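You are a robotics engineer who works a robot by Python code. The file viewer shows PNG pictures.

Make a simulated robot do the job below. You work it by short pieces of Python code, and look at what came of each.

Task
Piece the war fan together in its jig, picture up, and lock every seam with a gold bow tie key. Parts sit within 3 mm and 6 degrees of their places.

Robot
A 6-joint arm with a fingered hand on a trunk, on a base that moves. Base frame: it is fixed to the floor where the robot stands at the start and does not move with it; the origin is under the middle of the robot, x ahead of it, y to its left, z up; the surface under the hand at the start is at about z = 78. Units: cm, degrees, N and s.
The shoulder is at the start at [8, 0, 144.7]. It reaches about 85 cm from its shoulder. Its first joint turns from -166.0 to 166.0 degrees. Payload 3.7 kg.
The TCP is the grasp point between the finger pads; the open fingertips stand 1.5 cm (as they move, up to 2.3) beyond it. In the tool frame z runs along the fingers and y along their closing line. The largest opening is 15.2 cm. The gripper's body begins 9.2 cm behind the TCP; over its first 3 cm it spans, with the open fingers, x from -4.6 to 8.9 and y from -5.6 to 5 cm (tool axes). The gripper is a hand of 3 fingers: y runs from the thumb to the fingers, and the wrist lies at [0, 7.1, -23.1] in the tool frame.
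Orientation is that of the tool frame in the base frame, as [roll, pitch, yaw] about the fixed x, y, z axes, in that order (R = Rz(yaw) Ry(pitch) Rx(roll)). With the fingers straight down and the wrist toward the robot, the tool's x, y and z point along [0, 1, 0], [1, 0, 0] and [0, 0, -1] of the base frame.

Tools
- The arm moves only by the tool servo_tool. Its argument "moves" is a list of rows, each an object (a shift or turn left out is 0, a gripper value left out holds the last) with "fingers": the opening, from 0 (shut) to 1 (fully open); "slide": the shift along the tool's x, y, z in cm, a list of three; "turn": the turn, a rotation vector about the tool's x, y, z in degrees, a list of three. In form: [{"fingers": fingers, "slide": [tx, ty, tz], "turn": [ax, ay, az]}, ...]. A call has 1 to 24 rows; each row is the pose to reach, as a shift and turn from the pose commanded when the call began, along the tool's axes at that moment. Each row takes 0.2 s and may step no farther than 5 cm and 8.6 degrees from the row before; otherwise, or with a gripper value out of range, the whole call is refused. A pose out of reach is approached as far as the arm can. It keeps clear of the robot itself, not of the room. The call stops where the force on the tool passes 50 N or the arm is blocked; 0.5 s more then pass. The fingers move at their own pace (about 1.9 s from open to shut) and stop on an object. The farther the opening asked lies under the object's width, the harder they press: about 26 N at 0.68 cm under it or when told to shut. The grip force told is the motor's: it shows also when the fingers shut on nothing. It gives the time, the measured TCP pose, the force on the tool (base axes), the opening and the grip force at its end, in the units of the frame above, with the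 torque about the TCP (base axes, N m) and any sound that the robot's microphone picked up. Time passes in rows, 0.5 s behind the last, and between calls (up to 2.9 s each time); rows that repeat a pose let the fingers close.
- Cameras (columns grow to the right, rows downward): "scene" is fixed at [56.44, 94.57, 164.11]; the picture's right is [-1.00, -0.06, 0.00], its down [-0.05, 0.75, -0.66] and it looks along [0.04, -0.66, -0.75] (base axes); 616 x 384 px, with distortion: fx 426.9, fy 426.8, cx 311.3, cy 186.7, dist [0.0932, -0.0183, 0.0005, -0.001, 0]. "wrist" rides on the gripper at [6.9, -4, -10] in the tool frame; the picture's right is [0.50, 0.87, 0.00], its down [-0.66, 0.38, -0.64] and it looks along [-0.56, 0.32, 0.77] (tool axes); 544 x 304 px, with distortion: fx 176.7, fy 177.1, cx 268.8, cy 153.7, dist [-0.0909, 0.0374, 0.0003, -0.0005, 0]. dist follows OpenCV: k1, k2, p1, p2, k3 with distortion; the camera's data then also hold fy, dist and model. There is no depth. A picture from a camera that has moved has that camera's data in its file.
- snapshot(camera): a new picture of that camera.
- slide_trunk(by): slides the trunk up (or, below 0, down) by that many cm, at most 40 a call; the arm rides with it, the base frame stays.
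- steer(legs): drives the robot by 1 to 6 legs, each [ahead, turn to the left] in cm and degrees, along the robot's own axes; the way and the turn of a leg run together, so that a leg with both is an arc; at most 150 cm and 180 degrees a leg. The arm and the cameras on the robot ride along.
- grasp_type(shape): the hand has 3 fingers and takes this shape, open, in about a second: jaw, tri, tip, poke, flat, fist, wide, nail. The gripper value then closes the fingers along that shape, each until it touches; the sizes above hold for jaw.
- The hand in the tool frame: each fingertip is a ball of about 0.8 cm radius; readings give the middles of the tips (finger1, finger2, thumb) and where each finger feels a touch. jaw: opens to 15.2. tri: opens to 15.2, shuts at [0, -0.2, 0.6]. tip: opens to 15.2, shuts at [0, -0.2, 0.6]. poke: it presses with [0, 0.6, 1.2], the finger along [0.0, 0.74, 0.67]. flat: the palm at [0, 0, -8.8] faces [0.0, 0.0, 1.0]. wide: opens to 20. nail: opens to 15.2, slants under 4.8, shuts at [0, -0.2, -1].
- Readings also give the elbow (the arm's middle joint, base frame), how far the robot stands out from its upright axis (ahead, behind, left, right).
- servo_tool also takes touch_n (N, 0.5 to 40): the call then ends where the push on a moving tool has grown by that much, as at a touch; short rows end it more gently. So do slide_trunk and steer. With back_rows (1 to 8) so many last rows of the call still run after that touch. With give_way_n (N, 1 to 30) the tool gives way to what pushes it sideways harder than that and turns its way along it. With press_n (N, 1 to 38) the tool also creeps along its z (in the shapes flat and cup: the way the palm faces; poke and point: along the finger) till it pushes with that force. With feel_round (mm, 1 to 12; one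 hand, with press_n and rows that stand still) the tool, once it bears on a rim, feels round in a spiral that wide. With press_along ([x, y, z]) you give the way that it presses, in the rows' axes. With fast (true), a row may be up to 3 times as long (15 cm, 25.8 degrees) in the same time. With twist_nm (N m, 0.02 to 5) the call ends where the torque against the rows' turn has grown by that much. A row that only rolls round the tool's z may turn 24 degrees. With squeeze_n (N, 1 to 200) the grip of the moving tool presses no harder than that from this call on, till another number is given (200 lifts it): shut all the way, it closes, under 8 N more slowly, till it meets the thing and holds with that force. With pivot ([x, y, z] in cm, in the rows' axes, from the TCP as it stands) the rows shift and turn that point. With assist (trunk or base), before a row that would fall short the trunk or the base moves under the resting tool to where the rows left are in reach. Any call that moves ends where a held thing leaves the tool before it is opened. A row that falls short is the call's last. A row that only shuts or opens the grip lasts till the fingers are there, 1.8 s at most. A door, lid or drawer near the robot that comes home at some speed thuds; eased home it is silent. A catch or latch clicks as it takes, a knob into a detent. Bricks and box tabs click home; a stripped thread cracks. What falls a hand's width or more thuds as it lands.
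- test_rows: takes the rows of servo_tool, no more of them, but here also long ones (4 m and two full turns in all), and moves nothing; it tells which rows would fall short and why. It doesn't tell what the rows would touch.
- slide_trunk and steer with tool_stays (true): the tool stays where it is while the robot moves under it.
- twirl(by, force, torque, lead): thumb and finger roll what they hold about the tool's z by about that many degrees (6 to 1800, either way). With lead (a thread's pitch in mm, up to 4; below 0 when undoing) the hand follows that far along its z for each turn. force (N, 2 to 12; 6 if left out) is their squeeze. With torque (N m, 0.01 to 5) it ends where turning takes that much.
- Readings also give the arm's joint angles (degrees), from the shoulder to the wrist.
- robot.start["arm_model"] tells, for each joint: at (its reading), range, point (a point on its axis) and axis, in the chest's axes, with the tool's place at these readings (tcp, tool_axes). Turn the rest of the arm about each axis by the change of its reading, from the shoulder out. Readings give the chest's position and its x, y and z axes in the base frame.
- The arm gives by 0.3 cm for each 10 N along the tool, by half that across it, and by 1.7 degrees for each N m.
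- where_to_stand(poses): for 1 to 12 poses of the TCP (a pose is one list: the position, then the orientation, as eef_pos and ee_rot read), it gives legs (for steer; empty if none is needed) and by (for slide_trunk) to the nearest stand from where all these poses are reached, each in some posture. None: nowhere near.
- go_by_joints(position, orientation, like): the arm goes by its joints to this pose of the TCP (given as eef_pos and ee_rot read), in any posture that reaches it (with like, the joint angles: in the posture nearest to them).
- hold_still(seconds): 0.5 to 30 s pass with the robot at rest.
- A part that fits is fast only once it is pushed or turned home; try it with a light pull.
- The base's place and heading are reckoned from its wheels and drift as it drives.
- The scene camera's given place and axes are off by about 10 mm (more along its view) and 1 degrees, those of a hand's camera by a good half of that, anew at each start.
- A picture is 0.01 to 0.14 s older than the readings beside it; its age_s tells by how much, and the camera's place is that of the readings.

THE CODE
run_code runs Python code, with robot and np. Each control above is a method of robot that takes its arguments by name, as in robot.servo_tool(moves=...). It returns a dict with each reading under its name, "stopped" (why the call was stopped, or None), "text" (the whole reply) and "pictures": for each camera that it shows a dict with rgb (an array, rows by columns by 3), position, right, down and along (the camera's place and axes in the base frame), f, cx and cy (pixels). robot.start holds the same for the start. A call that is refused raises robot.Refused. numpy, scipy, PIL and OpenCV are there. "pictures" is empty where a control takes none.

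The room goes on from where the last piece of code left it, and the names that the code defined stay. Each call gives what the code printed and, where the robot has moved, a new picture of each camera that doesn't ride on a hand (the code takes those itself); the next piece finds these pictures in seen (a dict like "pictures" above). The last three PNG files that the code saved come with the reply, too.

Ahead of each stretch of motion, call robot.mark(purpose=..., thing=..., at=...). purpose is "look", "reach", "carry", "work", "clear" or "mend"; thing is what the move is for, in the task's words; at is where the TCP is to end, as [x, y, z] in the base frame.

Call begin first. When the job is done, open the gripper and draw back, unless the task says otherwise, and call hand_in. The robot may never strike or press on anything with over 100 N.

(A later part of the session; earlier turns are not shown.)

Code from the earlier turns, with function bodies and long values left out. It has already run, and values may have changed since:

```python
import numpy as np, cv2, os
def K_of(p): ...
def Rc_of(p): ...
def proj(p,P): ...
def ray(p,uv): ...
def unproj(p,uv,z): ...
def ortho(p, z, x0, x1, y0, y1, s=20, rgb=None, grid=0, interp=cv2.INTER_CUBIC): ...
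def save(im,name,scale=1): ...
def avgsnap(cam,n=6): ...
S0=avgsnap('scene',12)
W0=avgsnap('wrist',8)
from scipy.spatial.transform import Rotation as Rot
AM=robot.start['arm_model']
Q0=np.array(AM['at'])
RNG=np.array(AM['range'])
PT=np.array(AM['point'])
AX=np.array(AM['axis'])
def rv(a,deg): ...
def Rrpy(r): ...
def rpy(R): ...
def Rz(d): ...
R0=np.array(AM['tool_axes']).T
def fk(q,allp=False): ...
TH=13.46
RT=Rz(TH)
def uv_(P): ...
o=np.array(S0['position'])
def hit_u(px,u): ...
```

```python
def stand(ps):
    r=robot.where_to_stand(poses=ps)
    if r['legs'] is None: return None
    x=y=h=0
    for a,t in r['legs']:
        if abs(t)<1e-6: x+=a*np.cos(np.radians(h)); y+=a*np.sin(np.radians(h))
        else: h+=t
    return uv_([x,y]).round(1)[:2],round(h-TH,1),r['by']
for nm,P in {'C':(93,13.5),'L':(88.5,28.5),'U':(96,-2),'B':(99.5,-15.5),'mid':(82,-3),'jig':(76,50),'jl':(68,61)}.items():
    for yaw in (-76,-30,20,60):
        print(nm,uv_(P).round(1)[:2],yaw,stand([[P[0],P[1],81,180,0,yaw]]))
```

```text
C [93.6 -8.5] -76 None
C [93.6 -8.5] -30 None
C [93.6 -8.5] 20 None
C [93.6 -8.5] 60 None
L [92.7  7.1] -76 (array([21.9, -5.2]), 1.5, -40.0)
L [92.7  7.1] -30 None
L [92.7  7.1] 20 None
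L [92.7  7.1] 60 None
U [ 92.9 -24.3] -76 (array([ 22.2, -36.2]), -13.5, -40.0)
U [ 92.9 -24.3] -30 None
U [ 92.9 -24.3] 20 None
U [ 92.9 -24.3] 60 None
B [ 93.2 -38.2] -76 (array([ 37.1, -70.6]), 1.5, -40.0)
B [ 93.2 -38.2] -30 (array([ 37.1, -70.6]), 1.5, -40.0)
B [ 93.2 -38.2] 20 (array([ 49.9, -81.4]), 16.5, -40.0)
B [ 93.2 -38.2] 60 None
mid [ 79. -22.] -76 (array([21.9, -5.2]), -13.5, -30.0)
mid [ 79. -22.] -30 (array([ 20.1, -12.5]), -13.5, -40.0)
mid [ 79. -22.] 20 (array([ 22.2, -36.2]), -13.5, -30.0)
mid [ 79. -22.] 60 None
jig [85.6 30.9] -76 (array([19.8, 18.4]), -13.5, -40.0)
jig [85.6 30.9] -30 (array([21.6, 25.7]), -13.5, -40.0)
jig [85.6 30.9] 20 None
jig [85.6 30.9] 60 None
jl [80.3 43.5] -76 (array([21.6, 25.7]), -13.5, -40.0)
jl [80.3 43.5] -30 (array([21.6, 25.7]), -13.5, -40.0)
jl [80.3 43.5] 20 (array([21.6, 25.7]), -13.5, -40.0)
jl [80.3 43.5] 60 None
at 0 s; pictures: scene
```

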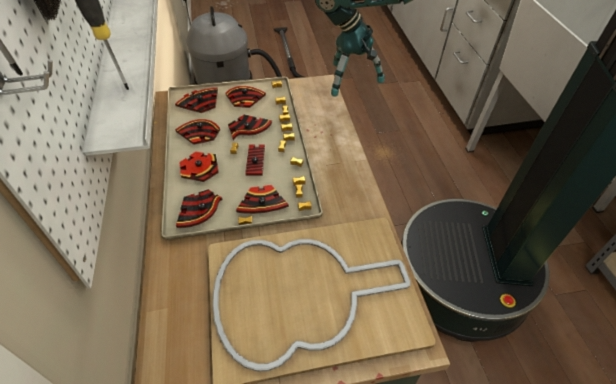

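```python
import time
pz,Rzero,ptz=fk([0]*7,True)
WT=Rzero.T@(ptz[5]-pz); print('wrist in tool',WT)
AXZ=[]
R=np.eye(3)
for i in range(7):
    AXZ.append(R@AX[i])
    if i!=2: R=R@rv(AX[i]/np.linalg.norm(AX[i]),-Q0[i])
AXZ=np.round(np.array(AXZ),2); print(AXZ)
L1=np.linalg.norm(ptz[3]-ptz[1]); L2=np.linalg.norm(ptz[5]-ptz[3]); a1=np.degrees(np.arctan2(3.51,34.13)); a2=np.degrees(np.arctan2(-3.51,26.18))
def Ry(d):
    c,s=np.cos(np.radians(d)),np.sin(np.radians(d)); return np.array([[c,0,s],[0,1,0],[-s,0,c]])
def wrap(a): return (a+180)%360-180
def ik(p,R):
    """chest frame. returns list of (q,margin)"""
    W=np.array(p)+R@WT-np.array([7.99,0,0]); r=np.hypot(W[0],W[1]); d=np.linalg.norm(W)
    if d>L1+L2 or d<15: return []
    q1=-np.degrees(np.arctan2(W[1],W[0]))
    g=np.degrees(np.arctan2(r,-W[2]))
    A=np.degrees(np.arccos((L1*L1+d*d-L2*L2)/(2*L1*d))); E=180-np.degrees(np.arccos((L1*L1+L2*L2-d*d)/(2*L1*L2)))
    q2=g-A-a1; q4=E+a1-a2
    M=(Rz(-q1)@Ry(-(q2+q4))).T@R@Rzero.T   # = Rz(-q5) Ry(-q6) Rz(-q7)
    b=np.degrees(np.arccos(np.clip(M[2,2],-1,1))); al=np.degrees(np.arctan2(M[1,2],M[0,2])); ga=np.degrees(np.arctan2(M[2,1],-M[2,0]))
    out=[]
    for (x,y,z) in ((al,b,ga),(al+180,-b,ga+180)):
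        q=np.array([q1,q2,0,q4,wrap(-x),-y,wrap(-z)])
        m=min(min(q[i]-RNG[i,0],RNG[i,1]-q[i]) for i in (0,1,3,4,5,6))
        out.append((q,m))
    return out
print(ik(AM['tcp'],R0))
def Rdown(yaw): return Rrpy([180,0,yaw])
for dz in (-15,-25,-35,-45):
  print('tcp z rel shoulder',dz)
  for dist in (25,35,45,50,55,58,60,62,64,66):
    s=''
    for yaw in range(-180,180,10):
        so=ik([8+dist,0,dz],Rdown(yaw))
        s+= '.' if not so else ('A' if so[0][1]>0 else ('b' if so[1][1]>0 else '-'))
    print(dist,s)
```

```text
wrist in tool [ 3.89498852e-04  7.07009123e+00 -2.30499234e+01]
[[ 0.  0. -1.]
 [-0. -1.  0.]
 [ 0.  0.  0.]
 [-0. -1. -0.]
 [-0. -0. -1.]
 [ 0. -1.  0.]
 [ 0.  0. -1.]]
[(array([  12.51657864,   49.15054193,    0.        ,   27.02871234,
         -8.86726654, -115.23912794,  -13.45382069]), np.float64(-0.23912794218232136)), (array([ 12.51657864,  49.15054193,   0.        ,  27.02871234,
       171.13273346, 115.23912794, 166.54617931]), np.float64(-60.23912794218232))]
tcp z rel shoulder -15
25 ------------------------------------
35 ------------------------------------
45 ------------------------------------
50 ------------------------------------
55 ----AAAA---AAAA--------.........----
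58 --AAAAAA---AAAAAA---...............-
60 .AAAAAAA---AAAAAAA..................
62 ..AAAAAAA-AAAAAAA...................
64 ....AAAAA-AAAAA.....................
66 ......AAA-AAA.......................
tcp z rel shoulder -25
25 ------------------------------------
35 ------------------------------------
45 ------------------------------------
50 ----AAAA---AAAA---------------------
55 --AAAAAA---AAAAAA-------.......-----
58 AAAAAAAAA-AAAAAAAAAA...............A
60 AAAAAAAAA-AAAAAAAAA.................
62 ..AAAAAAA-AAAAAAA...................
64 ....AAAAA-AAAAA.....................
66 ......AAA-AAA.......................
tcp z rel shoulder -35
25 ------------------------------------
35 -----AAA---AAA----------------------
45 --AAAAAA---AAAAAA-------------------
50 -AAAAAAAA-AAAAAAAA------------------
55 AAAAAAAAA-AAAAAAAAAA--...........--A
58 AAAAAAAAA-AAAAAAAAA.................
60 .AAAAAAAA-AAAAAAAA..................
62 ...AAAAAA-AAAAAA....................
64 .....AAAA-AAAA......................
66 .......AA-AA........................
tcp z rel shoulder -45
25 --AAAAAAA-AAAAAAA-------------------
35 -AAAAAAAA-AAAAAAAA------------------
45 AAAAAAAAA-AAAAAAAAA-----------------
50 AAAAAAAAA-AAAAAAAAAAA----.....----AA
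55 AAAAAAAAA-AAAAAAAAA.................
58 ..AAAAAAA-AAAAAAA...................
60 ....AAAAA-AAAAA.....................
62 ......AAA-AAA.......................
64 ....................................
66 ....................................
at 0 s; pictures: none, as the robot has not moved
```

```python
ST={'last':robot.start}
def upd(r):
    if 'eef_pos' in r: ST['last']=r
    return r
def cur():
    r=ST['last']; return np.array(r['eef_pos'],float),Rrpy(r['ee_rot'])
def chest():
    r=ST['last']; return np.array(r['chest position']),np.array(r['chest axes']).T
def brief(r):
    print({k:r[k] for k in ('stopped','time','eef_pos','ee_rot','wrist_force','torque','gripper_width','grip_force','joint angles') if k in r})
def rows_of(poses,base=None,fingers=None):
    p0,Rb=cur() if base is None else base
    rows=[]
    for i,(p,R) in enumerate(poses):
        row={'slide':[float(x) for x in Rb.T@(np.array(p)-p0)],'turn':[float(x) for x in np.degrees(Rot.from_matrix(Rb.T@R).as_rotvec())]}
        if fingers is not None:
            f=fingers[i] if hasattr(fingers,'__len__') else fingers
            if f is not None: row['fingers']=float(f)
        rows.append(row)
    return rows
def ikw(p,R,ch=None):
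    c,Rc=chest() if ch is None else ch
    so=ik(Rc.T@(np.array(p)-c),Rc.T@R)
    return so[0] if so else (None,-99)
for dz in (-52,-58,-65):
  print('tcp z rel shoulder',dz)
  for dist in (20,25,30,35,40,45,48,50,53,55,58):
    s=''
    for yaw in range(-180,180,10):
        so=ik([8+dist,0,dz],Rdown(yaw))
        s+= '.' if not so else ('A' if so[0][1]>0 else ('b' if so[1][1]>0 else '-'))
    print(dist,s)
p0,_=cur()
poses=[]
for s in np.linspace(0,1,13)[1:]:
    poses.append((p0+np.array([-7,5,0])*s**2,Rdown(90+95*s)))
    q,m=ikw(*poses[-1]); print(np.round(q),round(m,1))
print(robot.test_rows(moves=rows_of(poses)))
```

```text
tcp z rel shoulder -52
20 -AAAAAAAA-AAAAAAAA------------------
25 AAAAAAAAA-AAAAAAAAA-----------------
30 AAAAAAAAA-AAAAAAAAA-----------------
35 AAAAAAAAA-AAAAAAAAA-----------------
40 AAAAAAAAA-AAAAAAAAAA---------------A
45 AAAAAAAAA-AAAAAAAAAAAA-----------AAA
48 AAAAAAAAA-AAAAAAAAAAAAA.........AAAA
50 AAAAAAAAA-AAAAAAAAAAA.............AA
53 .AAAAAAAA-AAAAAAAA..................
55 ..AAAAAAA-AAAAAAA...................
58 .....AAAA-AAAA......................
tcp z rel shoulder -58
20 AAAAAAAAA-AAAAAAAAAA---------------A
25 AAAAAAAAA-AAAAAAAAAA---------------A
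30 AAAAAAAAA-AAAAAAAAAAA-------------AA
35 AAAAAAAAA-AAAAAAAAAAAA-----------AAA
40 AAAAAAAAA-AAAAAAAAAAAAAA-------AAAAA
45 AAAAAAAAA-AAAAAAAAAAAA...........AAA
48 AAAAAAAAA-AAAAAAAAA.................
50 .AAAAAAAA-AAAAAAAA..................
53 ....AAAAA-AAAAA.....................
55 ......AAA-AAA.......................
58 ....................................
tcp z rel shoulder -65
20 AAAAAAAAA-AAAAAAAAAAAAA---------AAAA
25 AAAAAAAAA-AAAAAAAAAAAAAA-------AAAAA
30 AAAAAAAAA-AAAAAAAAAAAAAAAAA-AAAAAAAA
35 AAAAAAAAA-AAAAAAAAAAAAAAAAAAAAAAAAAA
40 AAAAAAAAA-AAAAAAAAAAA.............AA
45 ..AAAAAAA-AAAAAAA...................
48 ....AAAAA-AAAAA.....................
50 .......AA-AA........................
53 ....................................
55 ....................................
58 ....................................
[  11.   47.    0.   31.  -14. -116.  -21.] -1.0
[  10.   45.    0.   36.  -19. -117.  -29.] -1.7
[   9.   42.    0.   42.  -23. -117.  -37.] -1.9
[   8.   39.    0.   48.  -27. -117.  -46.] -1.6
[   7.   36.    0.   54.  -31. -116.  -54.] -0.7
[   6.   33.    0.   60.  -35. -114.  -62.] 0.7
[   5.   29.    0.   65.  -37. -112.  -69.] 2.6
[   4.   26.    0.   71.  -39. -110.  -77.] 4.9
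[   3.   22.    0.   77.  -40. -108.  -84.] 7.5
[   1.   19.    0.   82.  -41. -105.  -90.] 10.3
[   0.   15.    0.   88.  -41. -102.  -96.] 13.2
[  -1.   12.    0.   93.  -40.  -99. -103.] 16.3
{'stopped': None, 'text': 'would fall short: row 3, 4, 5 (row 3: joint 5 at its end (1 is at the shoulder); short by 0.5 cm and 8.0 degrees; another posture of the arm reaches the last pose; with assist the robot looks for a place from which the rows are in reach)\nfingertips at the last pose, as now bent (base frame): [[37.7, -2.9, 91.7], [52.3, -1.6, 91.7], [46.1, -14.8, 91.7]]', 'would fall short': 'row 3, 4, 5 (row 3: joint 5 at its end (1 is at the shoulder); short by 0.5 cm and 8.0 degrees; another posture of the arm reaches the last pose; with assist the robot looks for a place from which the rows are in reach)', 'fingertips at the last pose, as now bent (base frame)': [[37.7, -2.9, 91.7], [52.3, -1.6, 91.7], [46.1, -14.8, 91.7]], 'pictures': {}}
at 0 s; pictures: scene
```

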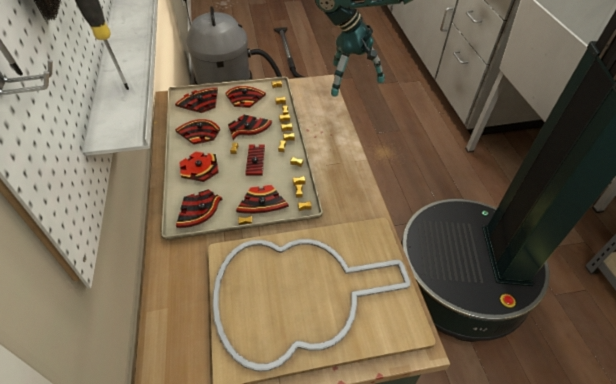

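```python
def ease(n):
    t=np.arange(1,n+1)/n
    return t*t*(3-2*t)
p0,_=cur()
S_=ease(18)
poses=[(p0+np.array([-7,5,0])*s**4,Rdown(90+100*s)) for s in S_]
print([round(ikw(*P)[1],1) for P in poses])
rows=rows_of(poses,fingers=[1-0.6*s for s in S_])
t=robot.test_rows(moves=rows); print(t['text'])
```

```text
[np.float64(-0.3), np.float64(-0.5), np.float64(-0.7), np.float64(-0.8), np.float64(-0.6), np.float64(-0.1), np.float64(0.9), np.float64(2.4), np.float64(4.5), np.float64(6.8), np.float64(9.3), np.float64(11.7), np.float64(13.9), np.float64(15.8), np.float64(17.3), np.float64(18.3), np.float64(19.0), np.float64(19.2)]
every row is in reach
fingertips at the last pose, as now bent (base frame): [[37.4, -3.6, 91.7], [51.8, -1.0, 91.7], [46.8, -14.7, 91.7]]
at 0 s; pictures: scene
```

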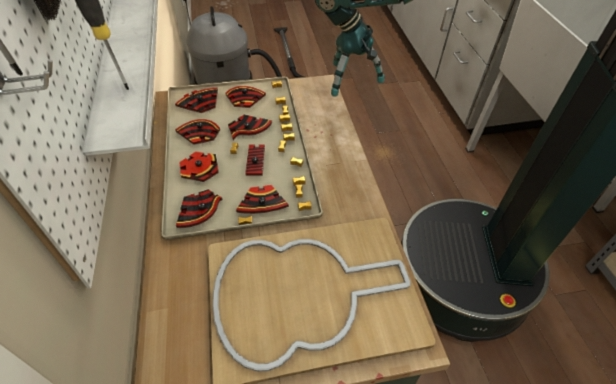

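```python
LOG=[]
def wsnap(tag,n=8):
    p=avgsnap('wrist',n); p['tag']=tag; p['state']={k:v for k,v in ST['last'].items() if k not in('pictures','text')}
    LOG.append(p); return p
SLOG=[]
def ssnap(tag,n=6):
    p=avgsnap('scene',n); p['tag']=tag; p['state']={k:v for k,v in ST['last'].items() if k not in('pictures','text')}
    SLOG.append(p); return p
W0['tag']='start'; W0['state']={k:v for k,v in robot.start.items() if k not in('pictures','text')}; LOG.append(W0)
S0['tag']='start'; S0['state']=W0['state']; SLOG.append(S0)
robot.mark(purpose='look',thing='room for the base under the bench',at=[45.3,-6.4,92.25])
r=upd(robot.servo_tool(moves=rows)); print(r['text']); print(list(r['pictures']))
w=wsnap('under'); s=ssnap('under'); save(w['rgb'],'w.png',3)
```

```text
time: 4.1
eef_pos: [45.35, -6.41, 92.31]
ee_rot: [179.7, -0.1, -169.8]
wrist_force: [0.4, 0.0, 0.3]
torque: [-0.01, 0.02, 0.02]
gripper_width: 5.89
grip_force: 0.1
shape: jaw
fingertips: [[3.31, 1.92, 0.51], [-3.3, 1.87, 0.56], [0.07, -3.88, 0.62]]
joint angles: [-0.7, 11.1, 0.0, 94.2, -39.4, -95.9, -107.0]
elbow: [17.85, 0.06, 111.77]
joints allow a turn about the tool's z of: [30.0, -60.0]
trunk travel left (down, up): [-80.7, 3.3]
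robot x, y, heading: [-0.07, -0.07, 0.1]
stands out: [51.8, 26.8, 30.4, 30.4]
chest position: [-0.01, -0.02, 144.72]
chest axes: [[1.0, 0.0, 0.0], [0.0, 1.0, 0.0], [0.0, 0.0, 1.0]]
[]
at 4 s; pictures: scene, w.png
```

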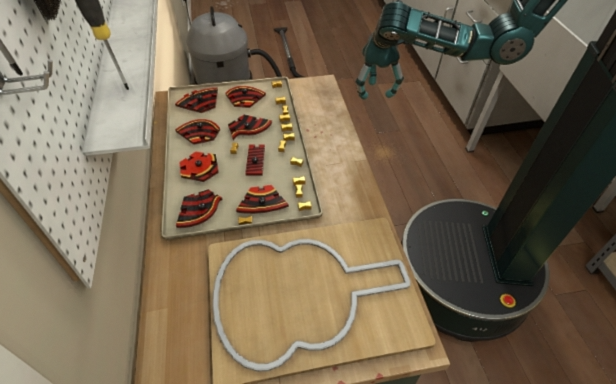

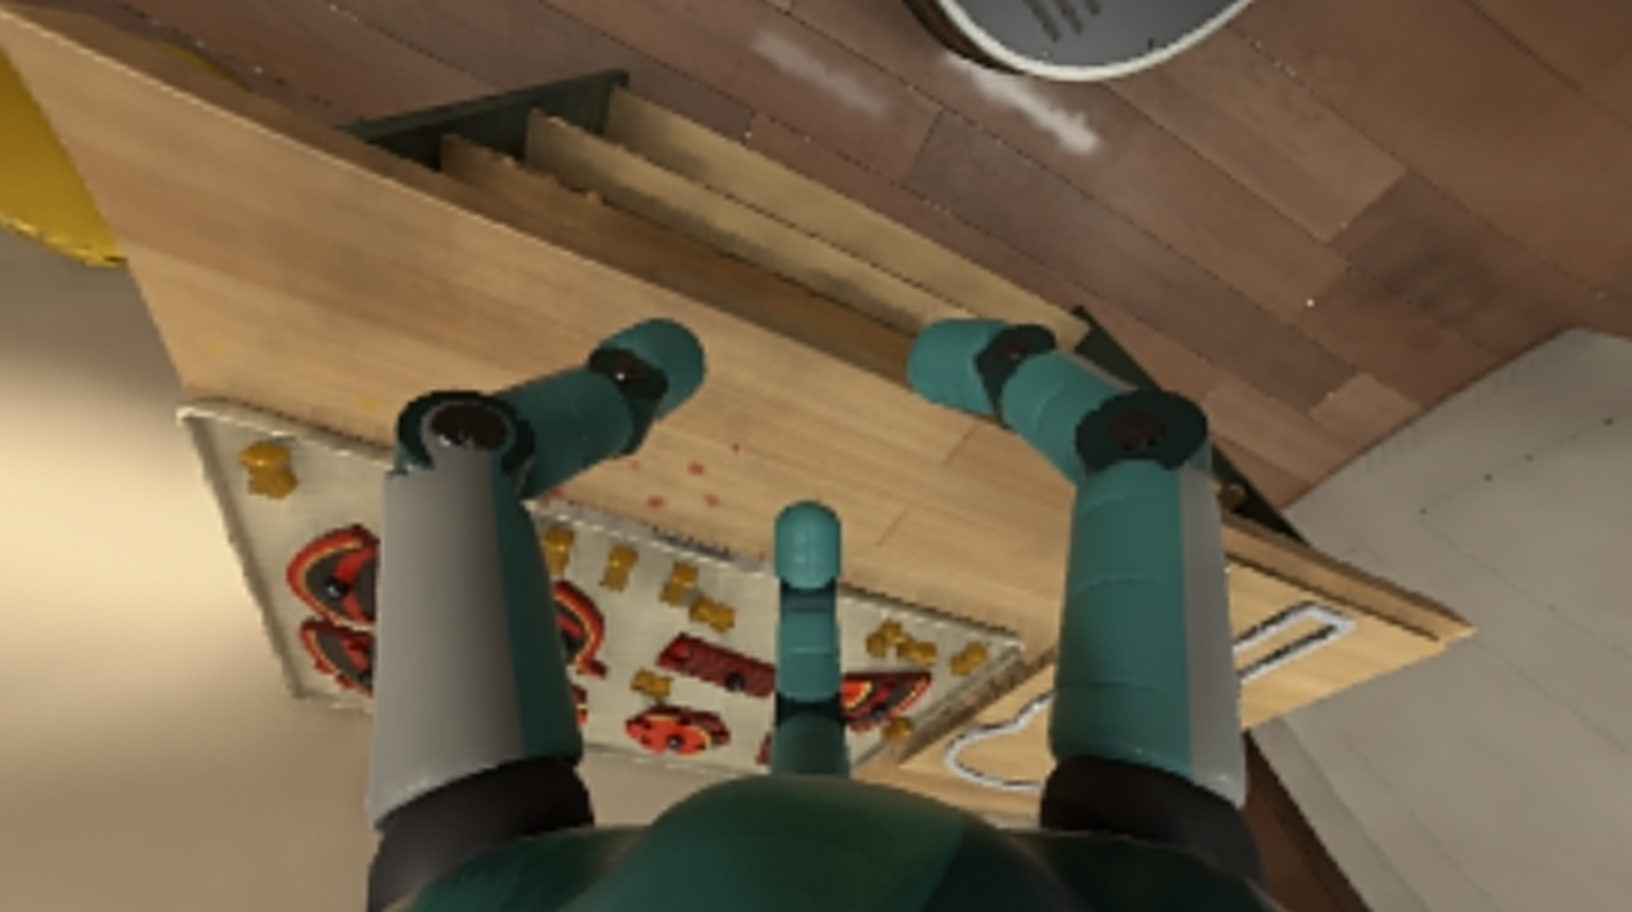

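```python
w=LOG[-1]
print('cam',uv_(w['position']).round(1))
for nm,px in {'leg R foot':(627,73),'leg L foot':(1080,307),'grey a':(1290,510),'grey b':(1570,328),'grey c':(1632,340)}.items():
    print(nm,uv_(unproj(w,np.array(px)/3,0)).round(1))
for nm,px in {'edge a':(0,8),'edge b':(500,215),'edge c':(900,385),'corner':(1475,632)}.items():
    print(nm,uv_(unproj(w,np.array(px)/3,78)).round(1))
def hitu(p,px,u):
    o=np.array(p['position']); d=ray(p,px); t=(u-uv_(o)[0])/uv_(d)[0]; return uv_(o+t*d)
for px in [(615,87),(1085,322),(535,110),(445,135),(340,127),(1300,540),(1228,492)]:
    print(px,hitu(w,np.array(px)/3,49.5).round(1))
save(ortho(w,0,-40,110,-80,140,s=6,grid=10),'o1.png')
save(ortho(S0,0,-90,130,-160,80,s=5,grid=10),'o2.png')
save(w['rgb'][0:220,330:544],'c1.png',5)
```

```text
cam [ 35.6 -20.4 102.1]
leg R foot [ 52.6 -43.8   0. ]
leg L foot [49.7 50.4  0. ]
grey a [ 66.  152.2   0. ]
grey b [  7.  146.4   0. ]
grey c [  4.3 159.4   0. ]
edge a [ 48.  -44.5  78. ]
edge b [ 47.1 -29.6  78. ]
edge c [46.7 -9.1 78. ]
corner [45.  49.3 78. ]
(615, 87) [ 49.5 -37.7  30.2]
(1085, 322) [49.5 43.9 13.7]
(535, 110) [ 49.5 -37.8  52.6]
(445, 135) [ 49.5 -37.9  65.9]
(340, 127) [ 49.5 -40.3  71.1]
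(1300, 540) [49.5 50.6 63.7]
(1228, 492) [49.5 40.4 60.4]
at 4 s; pictures: o1.png, o2.png, c1.png
```

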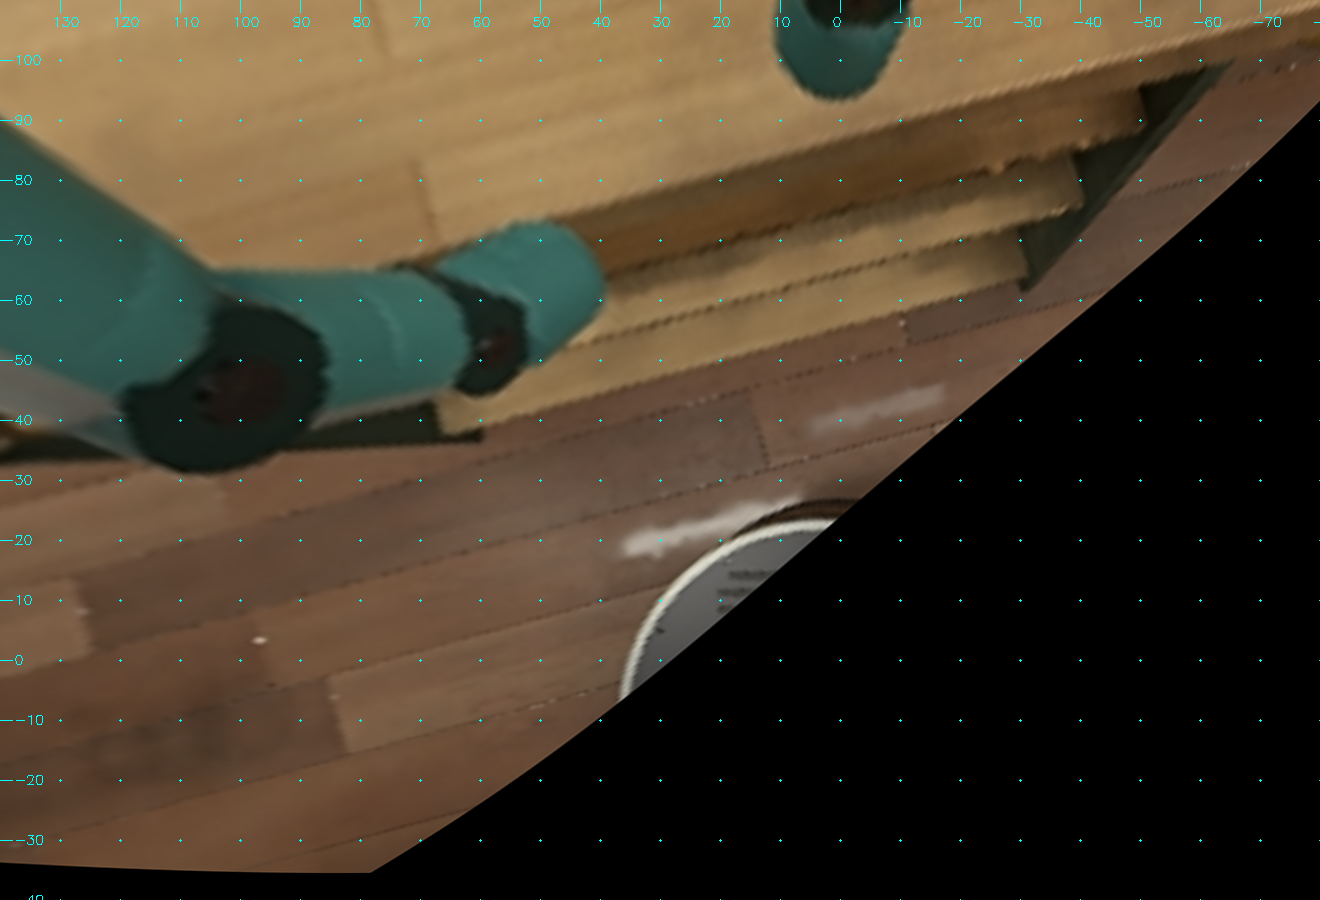

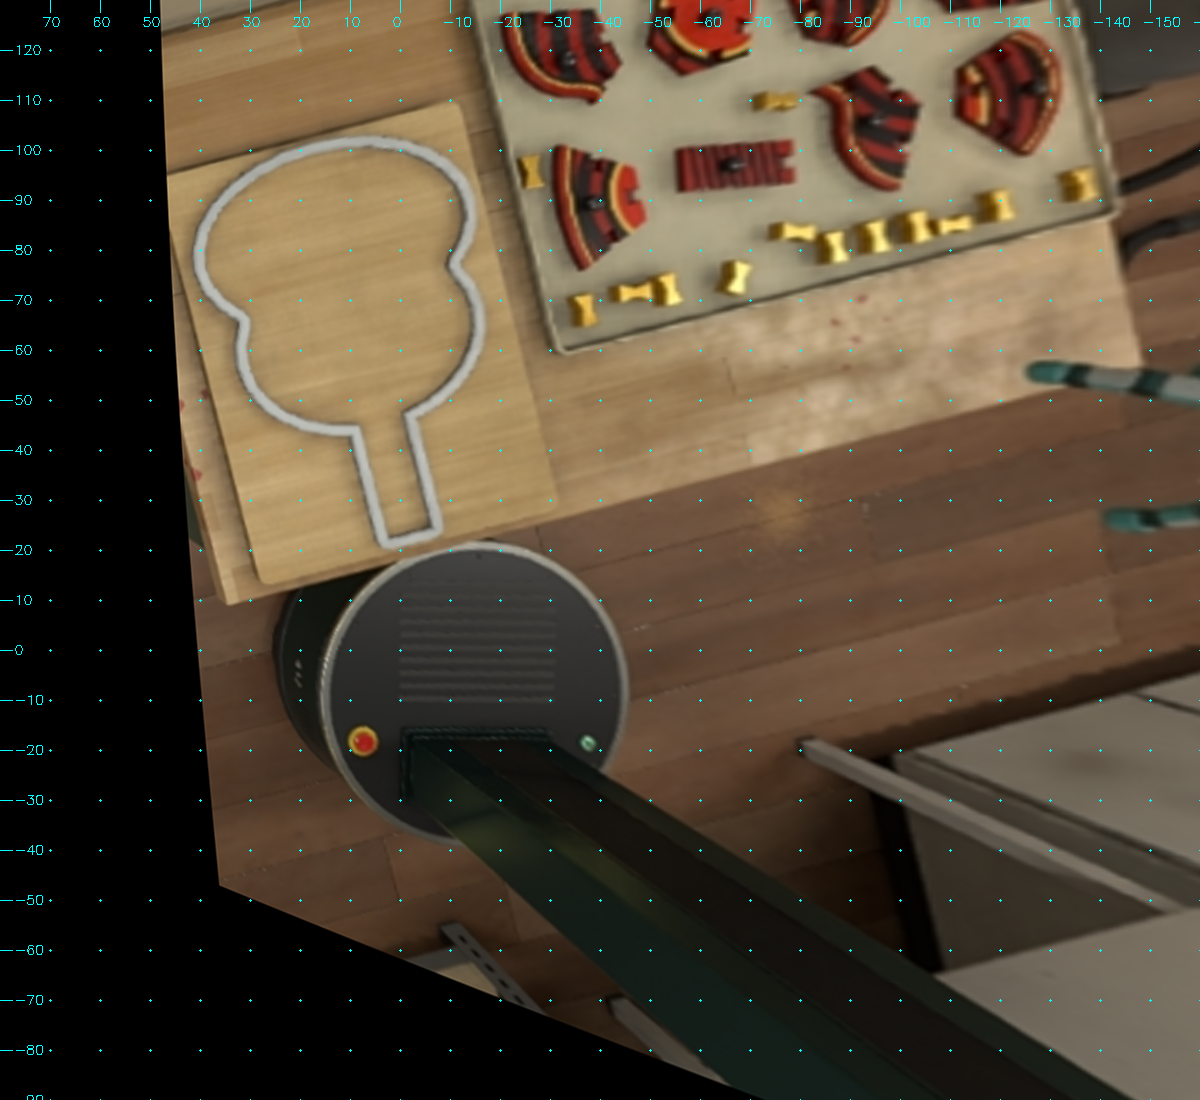

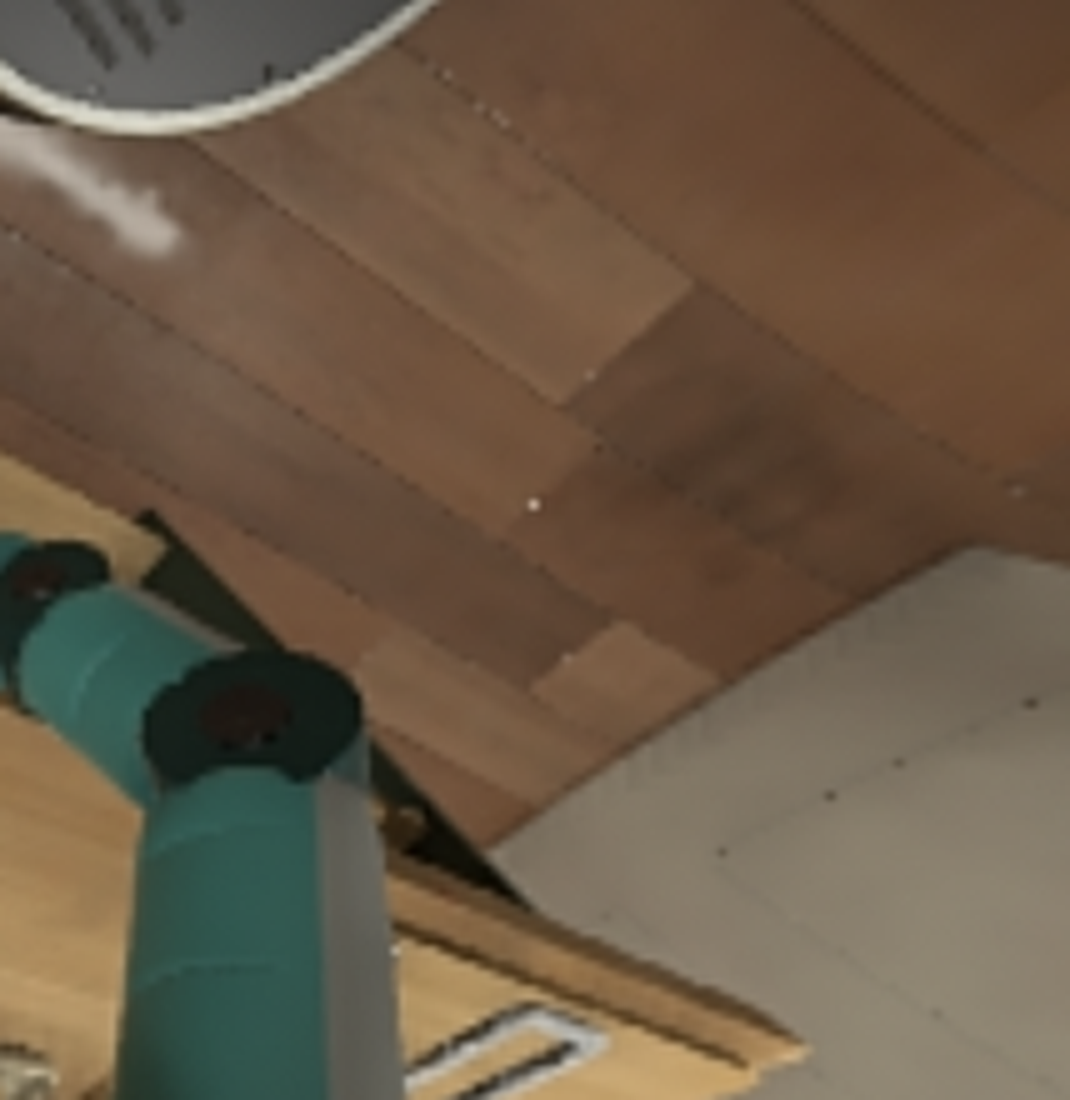

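```python
# planning in bench coordinates (u,v)
KN={'T':(73.5,25.8),'H':(77.4,11.4),'LL':(82,-3),'UL':(85.3,-19.8),'LR':(88.4,28.4),'C':(92.7,13.6),'UR':(96,-2),'B':(99.2,-15.4)}
DEL={'T':-87,'H':100,'LL':-8,'UL':163,'LR':135,'C':53,'UR':22,'B':-116}
c0=np.array([74.3,34.8])
def pol(r,a): return np.array([r*np.cos(np.radians(a)),r*np.sin(np.radians(a))])
TG={'T':c0+pol(10,0),'UL':c0+pol(10.2,60),'UR':c0+pol(10.2,-60),'LL':c0+pol(9.3,125),'LR':c0+pol(9.3,-125),'B':c0+pol(9.5,180),'H':c0+pol(20,180),'C':c0}
def ikv(P,R):
    """vectorised; chest frame. P(3), R(n,3,3) -> q(n,7), reach margin, elbow z"""
    W=np.asarray(P)+R@WT-np.array([7.99,0,0]); r=np.hypot(W[:,0],W[:,1]); d0=np.linalg.norm(W,axis=1); d=np.minimum(d0,L1+L2-1e-6)
    q1=-np.degrees(np.arctan2(W[:,1],W[:,0])); g=np.degrees(np.arctan2(r,-W[:,2]))
    A=np.degrees(np.arccos(np.clip((L1*L1+d*d-L2*L2)/(2*L1*d),-1,1))); E=180-np.degrees(np.arccos(np.clip((L1*L1+L2*L2-d*d)/(2*L1*L2),-1,1)))
    q2=g-A-a1; q4=E+a1-a2
    M=Rot.from_euler('ZY',np.stack([-q1,-(q2+q4)],1),degrees=True).as_matrix().transpose(0,2,1)@R@Rzero.T
    b=np.degrees(np.arccos(np.clip(M[:,2,2],-1,1))); al=np.degrees(np.arctan2(M[:,1,2],M[:,0,2])); ga=np.degrees(np.arctan2(M[:,2,1],-M[:,2,0]))
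    q=np.stack([q1,q2,0*q1,q4,wrap(-al),-b,wrap(-ga)],1)
    return q,L1+L2-d0,-L1*np.cos(np.radians(g-A))
yaws=np.arange(0,360,4.)
tl=[(0,0)]+[(t*np.cos(a),t*np.sin(a)) for t in (2,4,6,8,10,12,15) for a in np.radians(np.arange(0,360,22.5))]
G=np.array([(y,a,b) for y in yaws for a,b in tl])
def Rgr(y,a,b): return Rdown(y)@Rot.from_rotvec(np.radians([a,b,0])).as_matrix()
GR=np.array([Rgr(*g) for g in G]); GT=np.hypot(G[:,1],G[:,2])
def feas(Pw,Rw,stand,zs,jm=2.5,rm=0.5):
    u,v,h=stand; Rh=Rz(h)
    ok=np.ones(len(Rw),bool)
    for dz in (2.5,0):
        q,m,ez=ikv(Rh.T@(np.array(Pw)+[0,0,dz]-[u,v,zs]),Rh.T@Rw)
        ok&=(m>rm)&(q[:,5]>-115+jm)&(np.abs(q[:,6])<172-jm)&(ez+zs>88)
    return ok,q
def best(nm,st1,z1,st2,z2,br=None):
    P1=uv_(list(KN[nm])+[81]); P2=np.r_[TG[nm],82]
    o1,q1=feas(P1,GR,st1,z1); o2,q2=feas(P2,Rz(DEL[nm])@GR,st2,z2)
    ok=o1&o2&(np.abs(q1[:,6]-q2[:,6])<200)
    if br: ok&=np.sign(q1[:,6])==br
    if not ok.any(): return None
    i=np.where(ok)[0]; i=i[np.argmin(GT[i])]
    return round(GT[i]),int(q1[i,6]),int(q2[i,6])
for v in (0,4,8,12):
  for zs in (112,118,124,130):
    print(v,zs,{nm:best(nm,(22,v,0),zs,(22,v,0),zs) for nm in KN})
```

```text
0 112 {'T': None, 'H': None, 'LL': (0, -168, -93), 'UL': (10, -77, -161), 'LR': None, 'C': (0, -122, -142), 'UR': (4, -147, -134), 'B': None}
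0 118 {'T': None, 'H': (2, -121, -154), 'LL': (0, -166, -85), 'UL': (15, -70, -162), 'LR': None, 'C': (0, -131, -149), 'UR': (6, -154, -136), 'B': None}
0 124 {'T': None, 'H': (0, -100, -135), 'LL': (0, 89, 167), 'UL': None, 'LR': None, 'C': (2, -145, -162), 'UR': (12, -149, -128), 'B': None}
0 130 {'T': None, 'H': (0, -73, -112), 'LL': (0, 78, 165), 'UL': None, 'LR': None, 'C': (10, -140, -160), 'UR': None, 'B': None}
4 112 {'T': None, 'H': None, 'LL': None, 'UL': (12, 167, 82), 'LR': None, 'C': (0, -130, -150), 'UR': (8, -150, -138), 'B': None}
4 118 {'T': None, 'H': (15, -123, -160), 'LL': (0, 89, 167), 'UL': (15, 168, 74), 'LR': None, 'C': (0, -139, -157), 'UR': (10, -165, -144), 'B': None}
4 124 {'T': None, 'H': (0, -96, -133), 'LL': (0, -150, -70), 'UL': None, 'LR': None, 'C': (4, -145, -162), 'UR': None, 'B': None}
4 130 {'T': None, 'H': (0, -69, -109), 'LL': (2, -167, -79), 'UL': None, 'LR': None, 'C': (12, 164, 157), 'UR': None, 'B': None}
8 112 {'T': None, 'H': None, 'LL': (0, 88, 166), 'UL': (6, 167, 84), 'LR': None, 'C': (0, -142, -161), 'UR': None, 'B': None}
8 118 {'T': (15, -168, -54), 'H': None, 'LL': (0, 84, 168), 'UL': (12, 163, 73), 'LR': None, 'C': (0, 168, 165), 'UR': None, 'B': None}
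8 124 {'T': None, 'H': (0, -92, -130), 'LL': (0, -162, -88), 'UL': None, 'LR': None, 'C': (6, 167, 162), 'UR': None, 'B': None}
8 130 {'T': None, 'H': (0, -63, -107), 'LL': (0, -143, -66), 'UL': None, 'LR': None, 'C': (15, -136, -163), 'UR': None, 'B': None}
12 112 {'T': None, 'H': None, 'LL': (6, 85, 166), 'UL': (12, 168, 89), 'LR': None, 'C': None, 'UR': None, 'B': None}
12 118 {'T': None, 'H': None, 'LL': (6, 83, 168), 'UL': None, 'LR': None, 'C': (4, -151, -168), 'UR': None, 'B': None}
12 124 {'T': None, 'H': (0, -94, -134), 'LL': (8, -167, -93), 'UL': None, 'LR': None, 'C': (10, -138, -161), 'UR': None, 'B': None}
12 130 {'T': None, 'H': (0, -64, -111), 'LL': (0, -145, -75), 'UL': None, 'LR': None, 'C': None, 'UR': None, 'B': None}
at 4 s; pictures: none, as the robot has not moved
```

```python
ZS=(106,110,114,118,122,126,130,134,138,142,146)
def feas_any(Pw,Rw,stand,**k):
    oks=[];qs=[]
    for z in ZS:
        o,q=feas(Pw,Rw,stand,z,**k); oks.append(o); qs.append(q[:,6])
    return np.array(oks),np.array(qs)
def best2(nm,st1,st2,show=1):
    P1=uv_(list(KN[nm])+[81]); P2=np.r_[TG[nm],82]
    o1,q1=feas_any(P1,GR,st1); o2,q2=feas_any(P2,Rz(DEL[nm])@GR,st2)
    out=[]
    for br in (-1,1):
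        bst=None
        for a in range(len(ZS)):
            for b in range(len(ZS)):
                ok=o1[a]&o2[b]&(np.abs(q1[a]-q2[b])<230)&(np.sign(q1[a]+q2[b])==br)
                if ok.any():
                    i=np.where(ok)[0]; i=i[np.argmin(GT[i])]
                    c=GT[i]+0.1*abs(ZS[a]-ZS[b])
                    if bst is None or c<bst[0]: bst=(c,'t%d z%d>%d j7 %d>%d'%(round(GT[i]),ZS[a],ZS[b],q1[a,i],q2[b,i]))
        out.append(bst[1] if bst else None)
    return out
for v in (0,6,12,20):
    print('v',v)
    for nm in KN: print('  ',nm,best2(nm,(22,v,0),(22,v,0)))
for vr in (-20,-30,-38,-48):
    for v in (0,6,12,20): print('B',vr,v,best2('B',(22,vr,0),(22,v,0)))
```

```text
v 0
   T ['t0 z138>122 j7 68>-160', 't0 z134>122 j7 52>165']
   H ['t0 z122>122 j7 -106>-141', 't0 z122>122 j7 166>136']
   LL ['t0 z114>114 j7 -160>-81', 't0 z122>122 j7 91>168']
   UL ['t8 z106>106 j7 -86>-166', 't15 z126>122 j7 -112>116']
   LR ['t0 z122>138 j7 -131>97', 't0 z126>134 j7 168>62']
   C ['t0 z106>106 j7 -122>-143', 't0 z106>106 j7 166>163']
   UR ['t2 z106>106 j7 -154>-143', 't6 z106>110 j7 134>167']
   B [None, None]
v 6
   T ['t0 z134>126 j7 100>-124', 't0 z134>130 j7 50>162']
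   H ['t0 z122>122 j7 -104>-140', 't0 z122>122 j7 166>140']
   LL ['t0 z122>122 j7 -162>-87', 't0 z118>118 j7 85>166']
   UL ['t15 z126>122 j7 -115>114', 't8 z106>106 j7 165>85']
   LR ['t0 z126>142 j7 -151>76', 't0 z126>138 j7 166>58']
   C ['t0 z110>110 j7 -132>-153', 't0 z110>110 j7 159>160']
   UR ['t8 z110>114 j7 -167>-150', 't12 z106>114 j7 135>168']
   B [None, None]
v 12
   T ['t0 z130>130 j7 109>-116', 't0 z134>134 j7 51>166']
   H ['t0 z122>122 j7 -104>-143', 't0 z126>126 j7 167>136']
   LL ['t0 z126>126 j7 -165>-92', 't2 z106>114 j7 88>166']
   UL [None, 't10 z106>106 j7 168>92']
   LR ['t0 z122>138 j7 -130>99', 't0 z126>142 j7 163>51']
   C ['t0 z106>114 j7 -151>-167', 't0 z110>114 j7 165>164']
   UR ['t15 z106>118 j7 -167>-148', None]
   B [None, None]
v 20
   T ['t0 z130>130 j7 111>-116', 't0 z130>130 j7 130>-93']
   H ['t0 z126>126 j7 -80>-131', 't0 z126>126 j7 166>133']
   LL ['t0 z118>130 j7 -162>-91', 't8 z126>146 j7 140>-88']
   UL [None, None]
   LR ['t0 z118>138 j7 -131>97', 't0 z122>142 j7 166>51']
   C ['t8 z110>122 j7 -150>-168', 't6 z106>118 j7 167>161']
   UR [None, None]
   B [None, None]
B -20 0 ['t15 z114>126 j7 88>-91', 't10 z110>130 j7 107>-70']
B -20 6 ['t12 z106>130 j7 93>-95', 't2 z106>138 j7 133>-45']
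B -20 12 ['t12 z110>134 j7 94>-95', 't0 z114>142 j7 147>-33']
B -20 20 ['t2 z114>146 j7 -167>-12', 't0 z118>146 j7 166>-27']
B -30 0 ['t8 z110>126 j7 93>-96', 't0 z110>134 j7 122>-57']
B -30 6 ['t4 z106>138 j7 -107>49', 't0 z118>138 j7 139>-44']
B -30 12 ['t2 z110>142 j7 -112>33', 't0 z122>142 j7 156>-33']
B -30 20 ['t2 z122>146 j7 -153>-12', 't0 z122>142 j7 139>-57']
B -38 0 ['t6 z110>122 j7 93>-110', 't0 z118>134 j7 124>-57']
B -38 6 ['t4 z106>126 j7 104>-105', 't0 z122>138 j7 145>-44']
B -38 12 ['t2 z106>142 j7 -108>33', 't0 z126>142 j7 164>-33']
B -38 20 ['t0 z126>146 j7 -164>-23', 't0 z110>130 j7 113>-107']
B -48 0 ['t6 z110>122 j7 101>-109', 't0 z114>130 j7 123>-76']
B -48 6 ['t4 z106>126 j7 107>-108', 't0 z118>134 j7 128>-73']
B -48 12 ['t4 z110>126 j7 109>-113', 't0 z114>134 j7 128>-85']
B -48 20 ['t0 z122>146 j7 -153>-23', 't0 z118>134 j7 128>-92']
at 4 s; pictures: none, as the robot has not moved
```

```python
def crop(p,x0,x1,y0,y1,k,step=10):
    im=np.clip(p['rgb'][y0:y1,x0:x1],0,255).astype(np.uint8)
    im=cv2.resize(im,None,fx=k,fy=k,interpolation=cv2.INTER_CUBIC)
    for x in range((x0+step-1)//step*step,x1,step):
        c=int((x-x0+.5)*k); cv2.line(im,(c,0),(c,8),(0,255,255),1); cv2.putText(im,str(x),(c-12,20),0,0.38,(0,255,255),1)
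    for y in range((y0+step-1)//step*step,y1,step):
        c=int((y-y0+.5)*k); cv2.line(im,(0,c),(8,c),(0,255,255),1); cv2.putText(im,str(y),(10,c+4),0,0.38,(0,255,255),1)
    return im
a=ortho(LOG[0],78,42,80,-40,12,s=16,grid=5); b=ortho(LOG[1],78,42,80,-40,12,s=16,grid=5); c=ortho(S0,78,42,80,-40,12,s=16,grid=5)
save(np.vstack([np.hstack([a,b]),np.hstack([c,c*0])]),'o1.png')
a=ortho(LOG[1],78,25,100,-10,75,s=10,grid=5); c=ortho(S0,78,25,100,-10,75,s=10,grid=5)
save(np.hstack([a,c]),'o2.png')
```

```text
at 4 s; pictures: o1.png, o2.png
```

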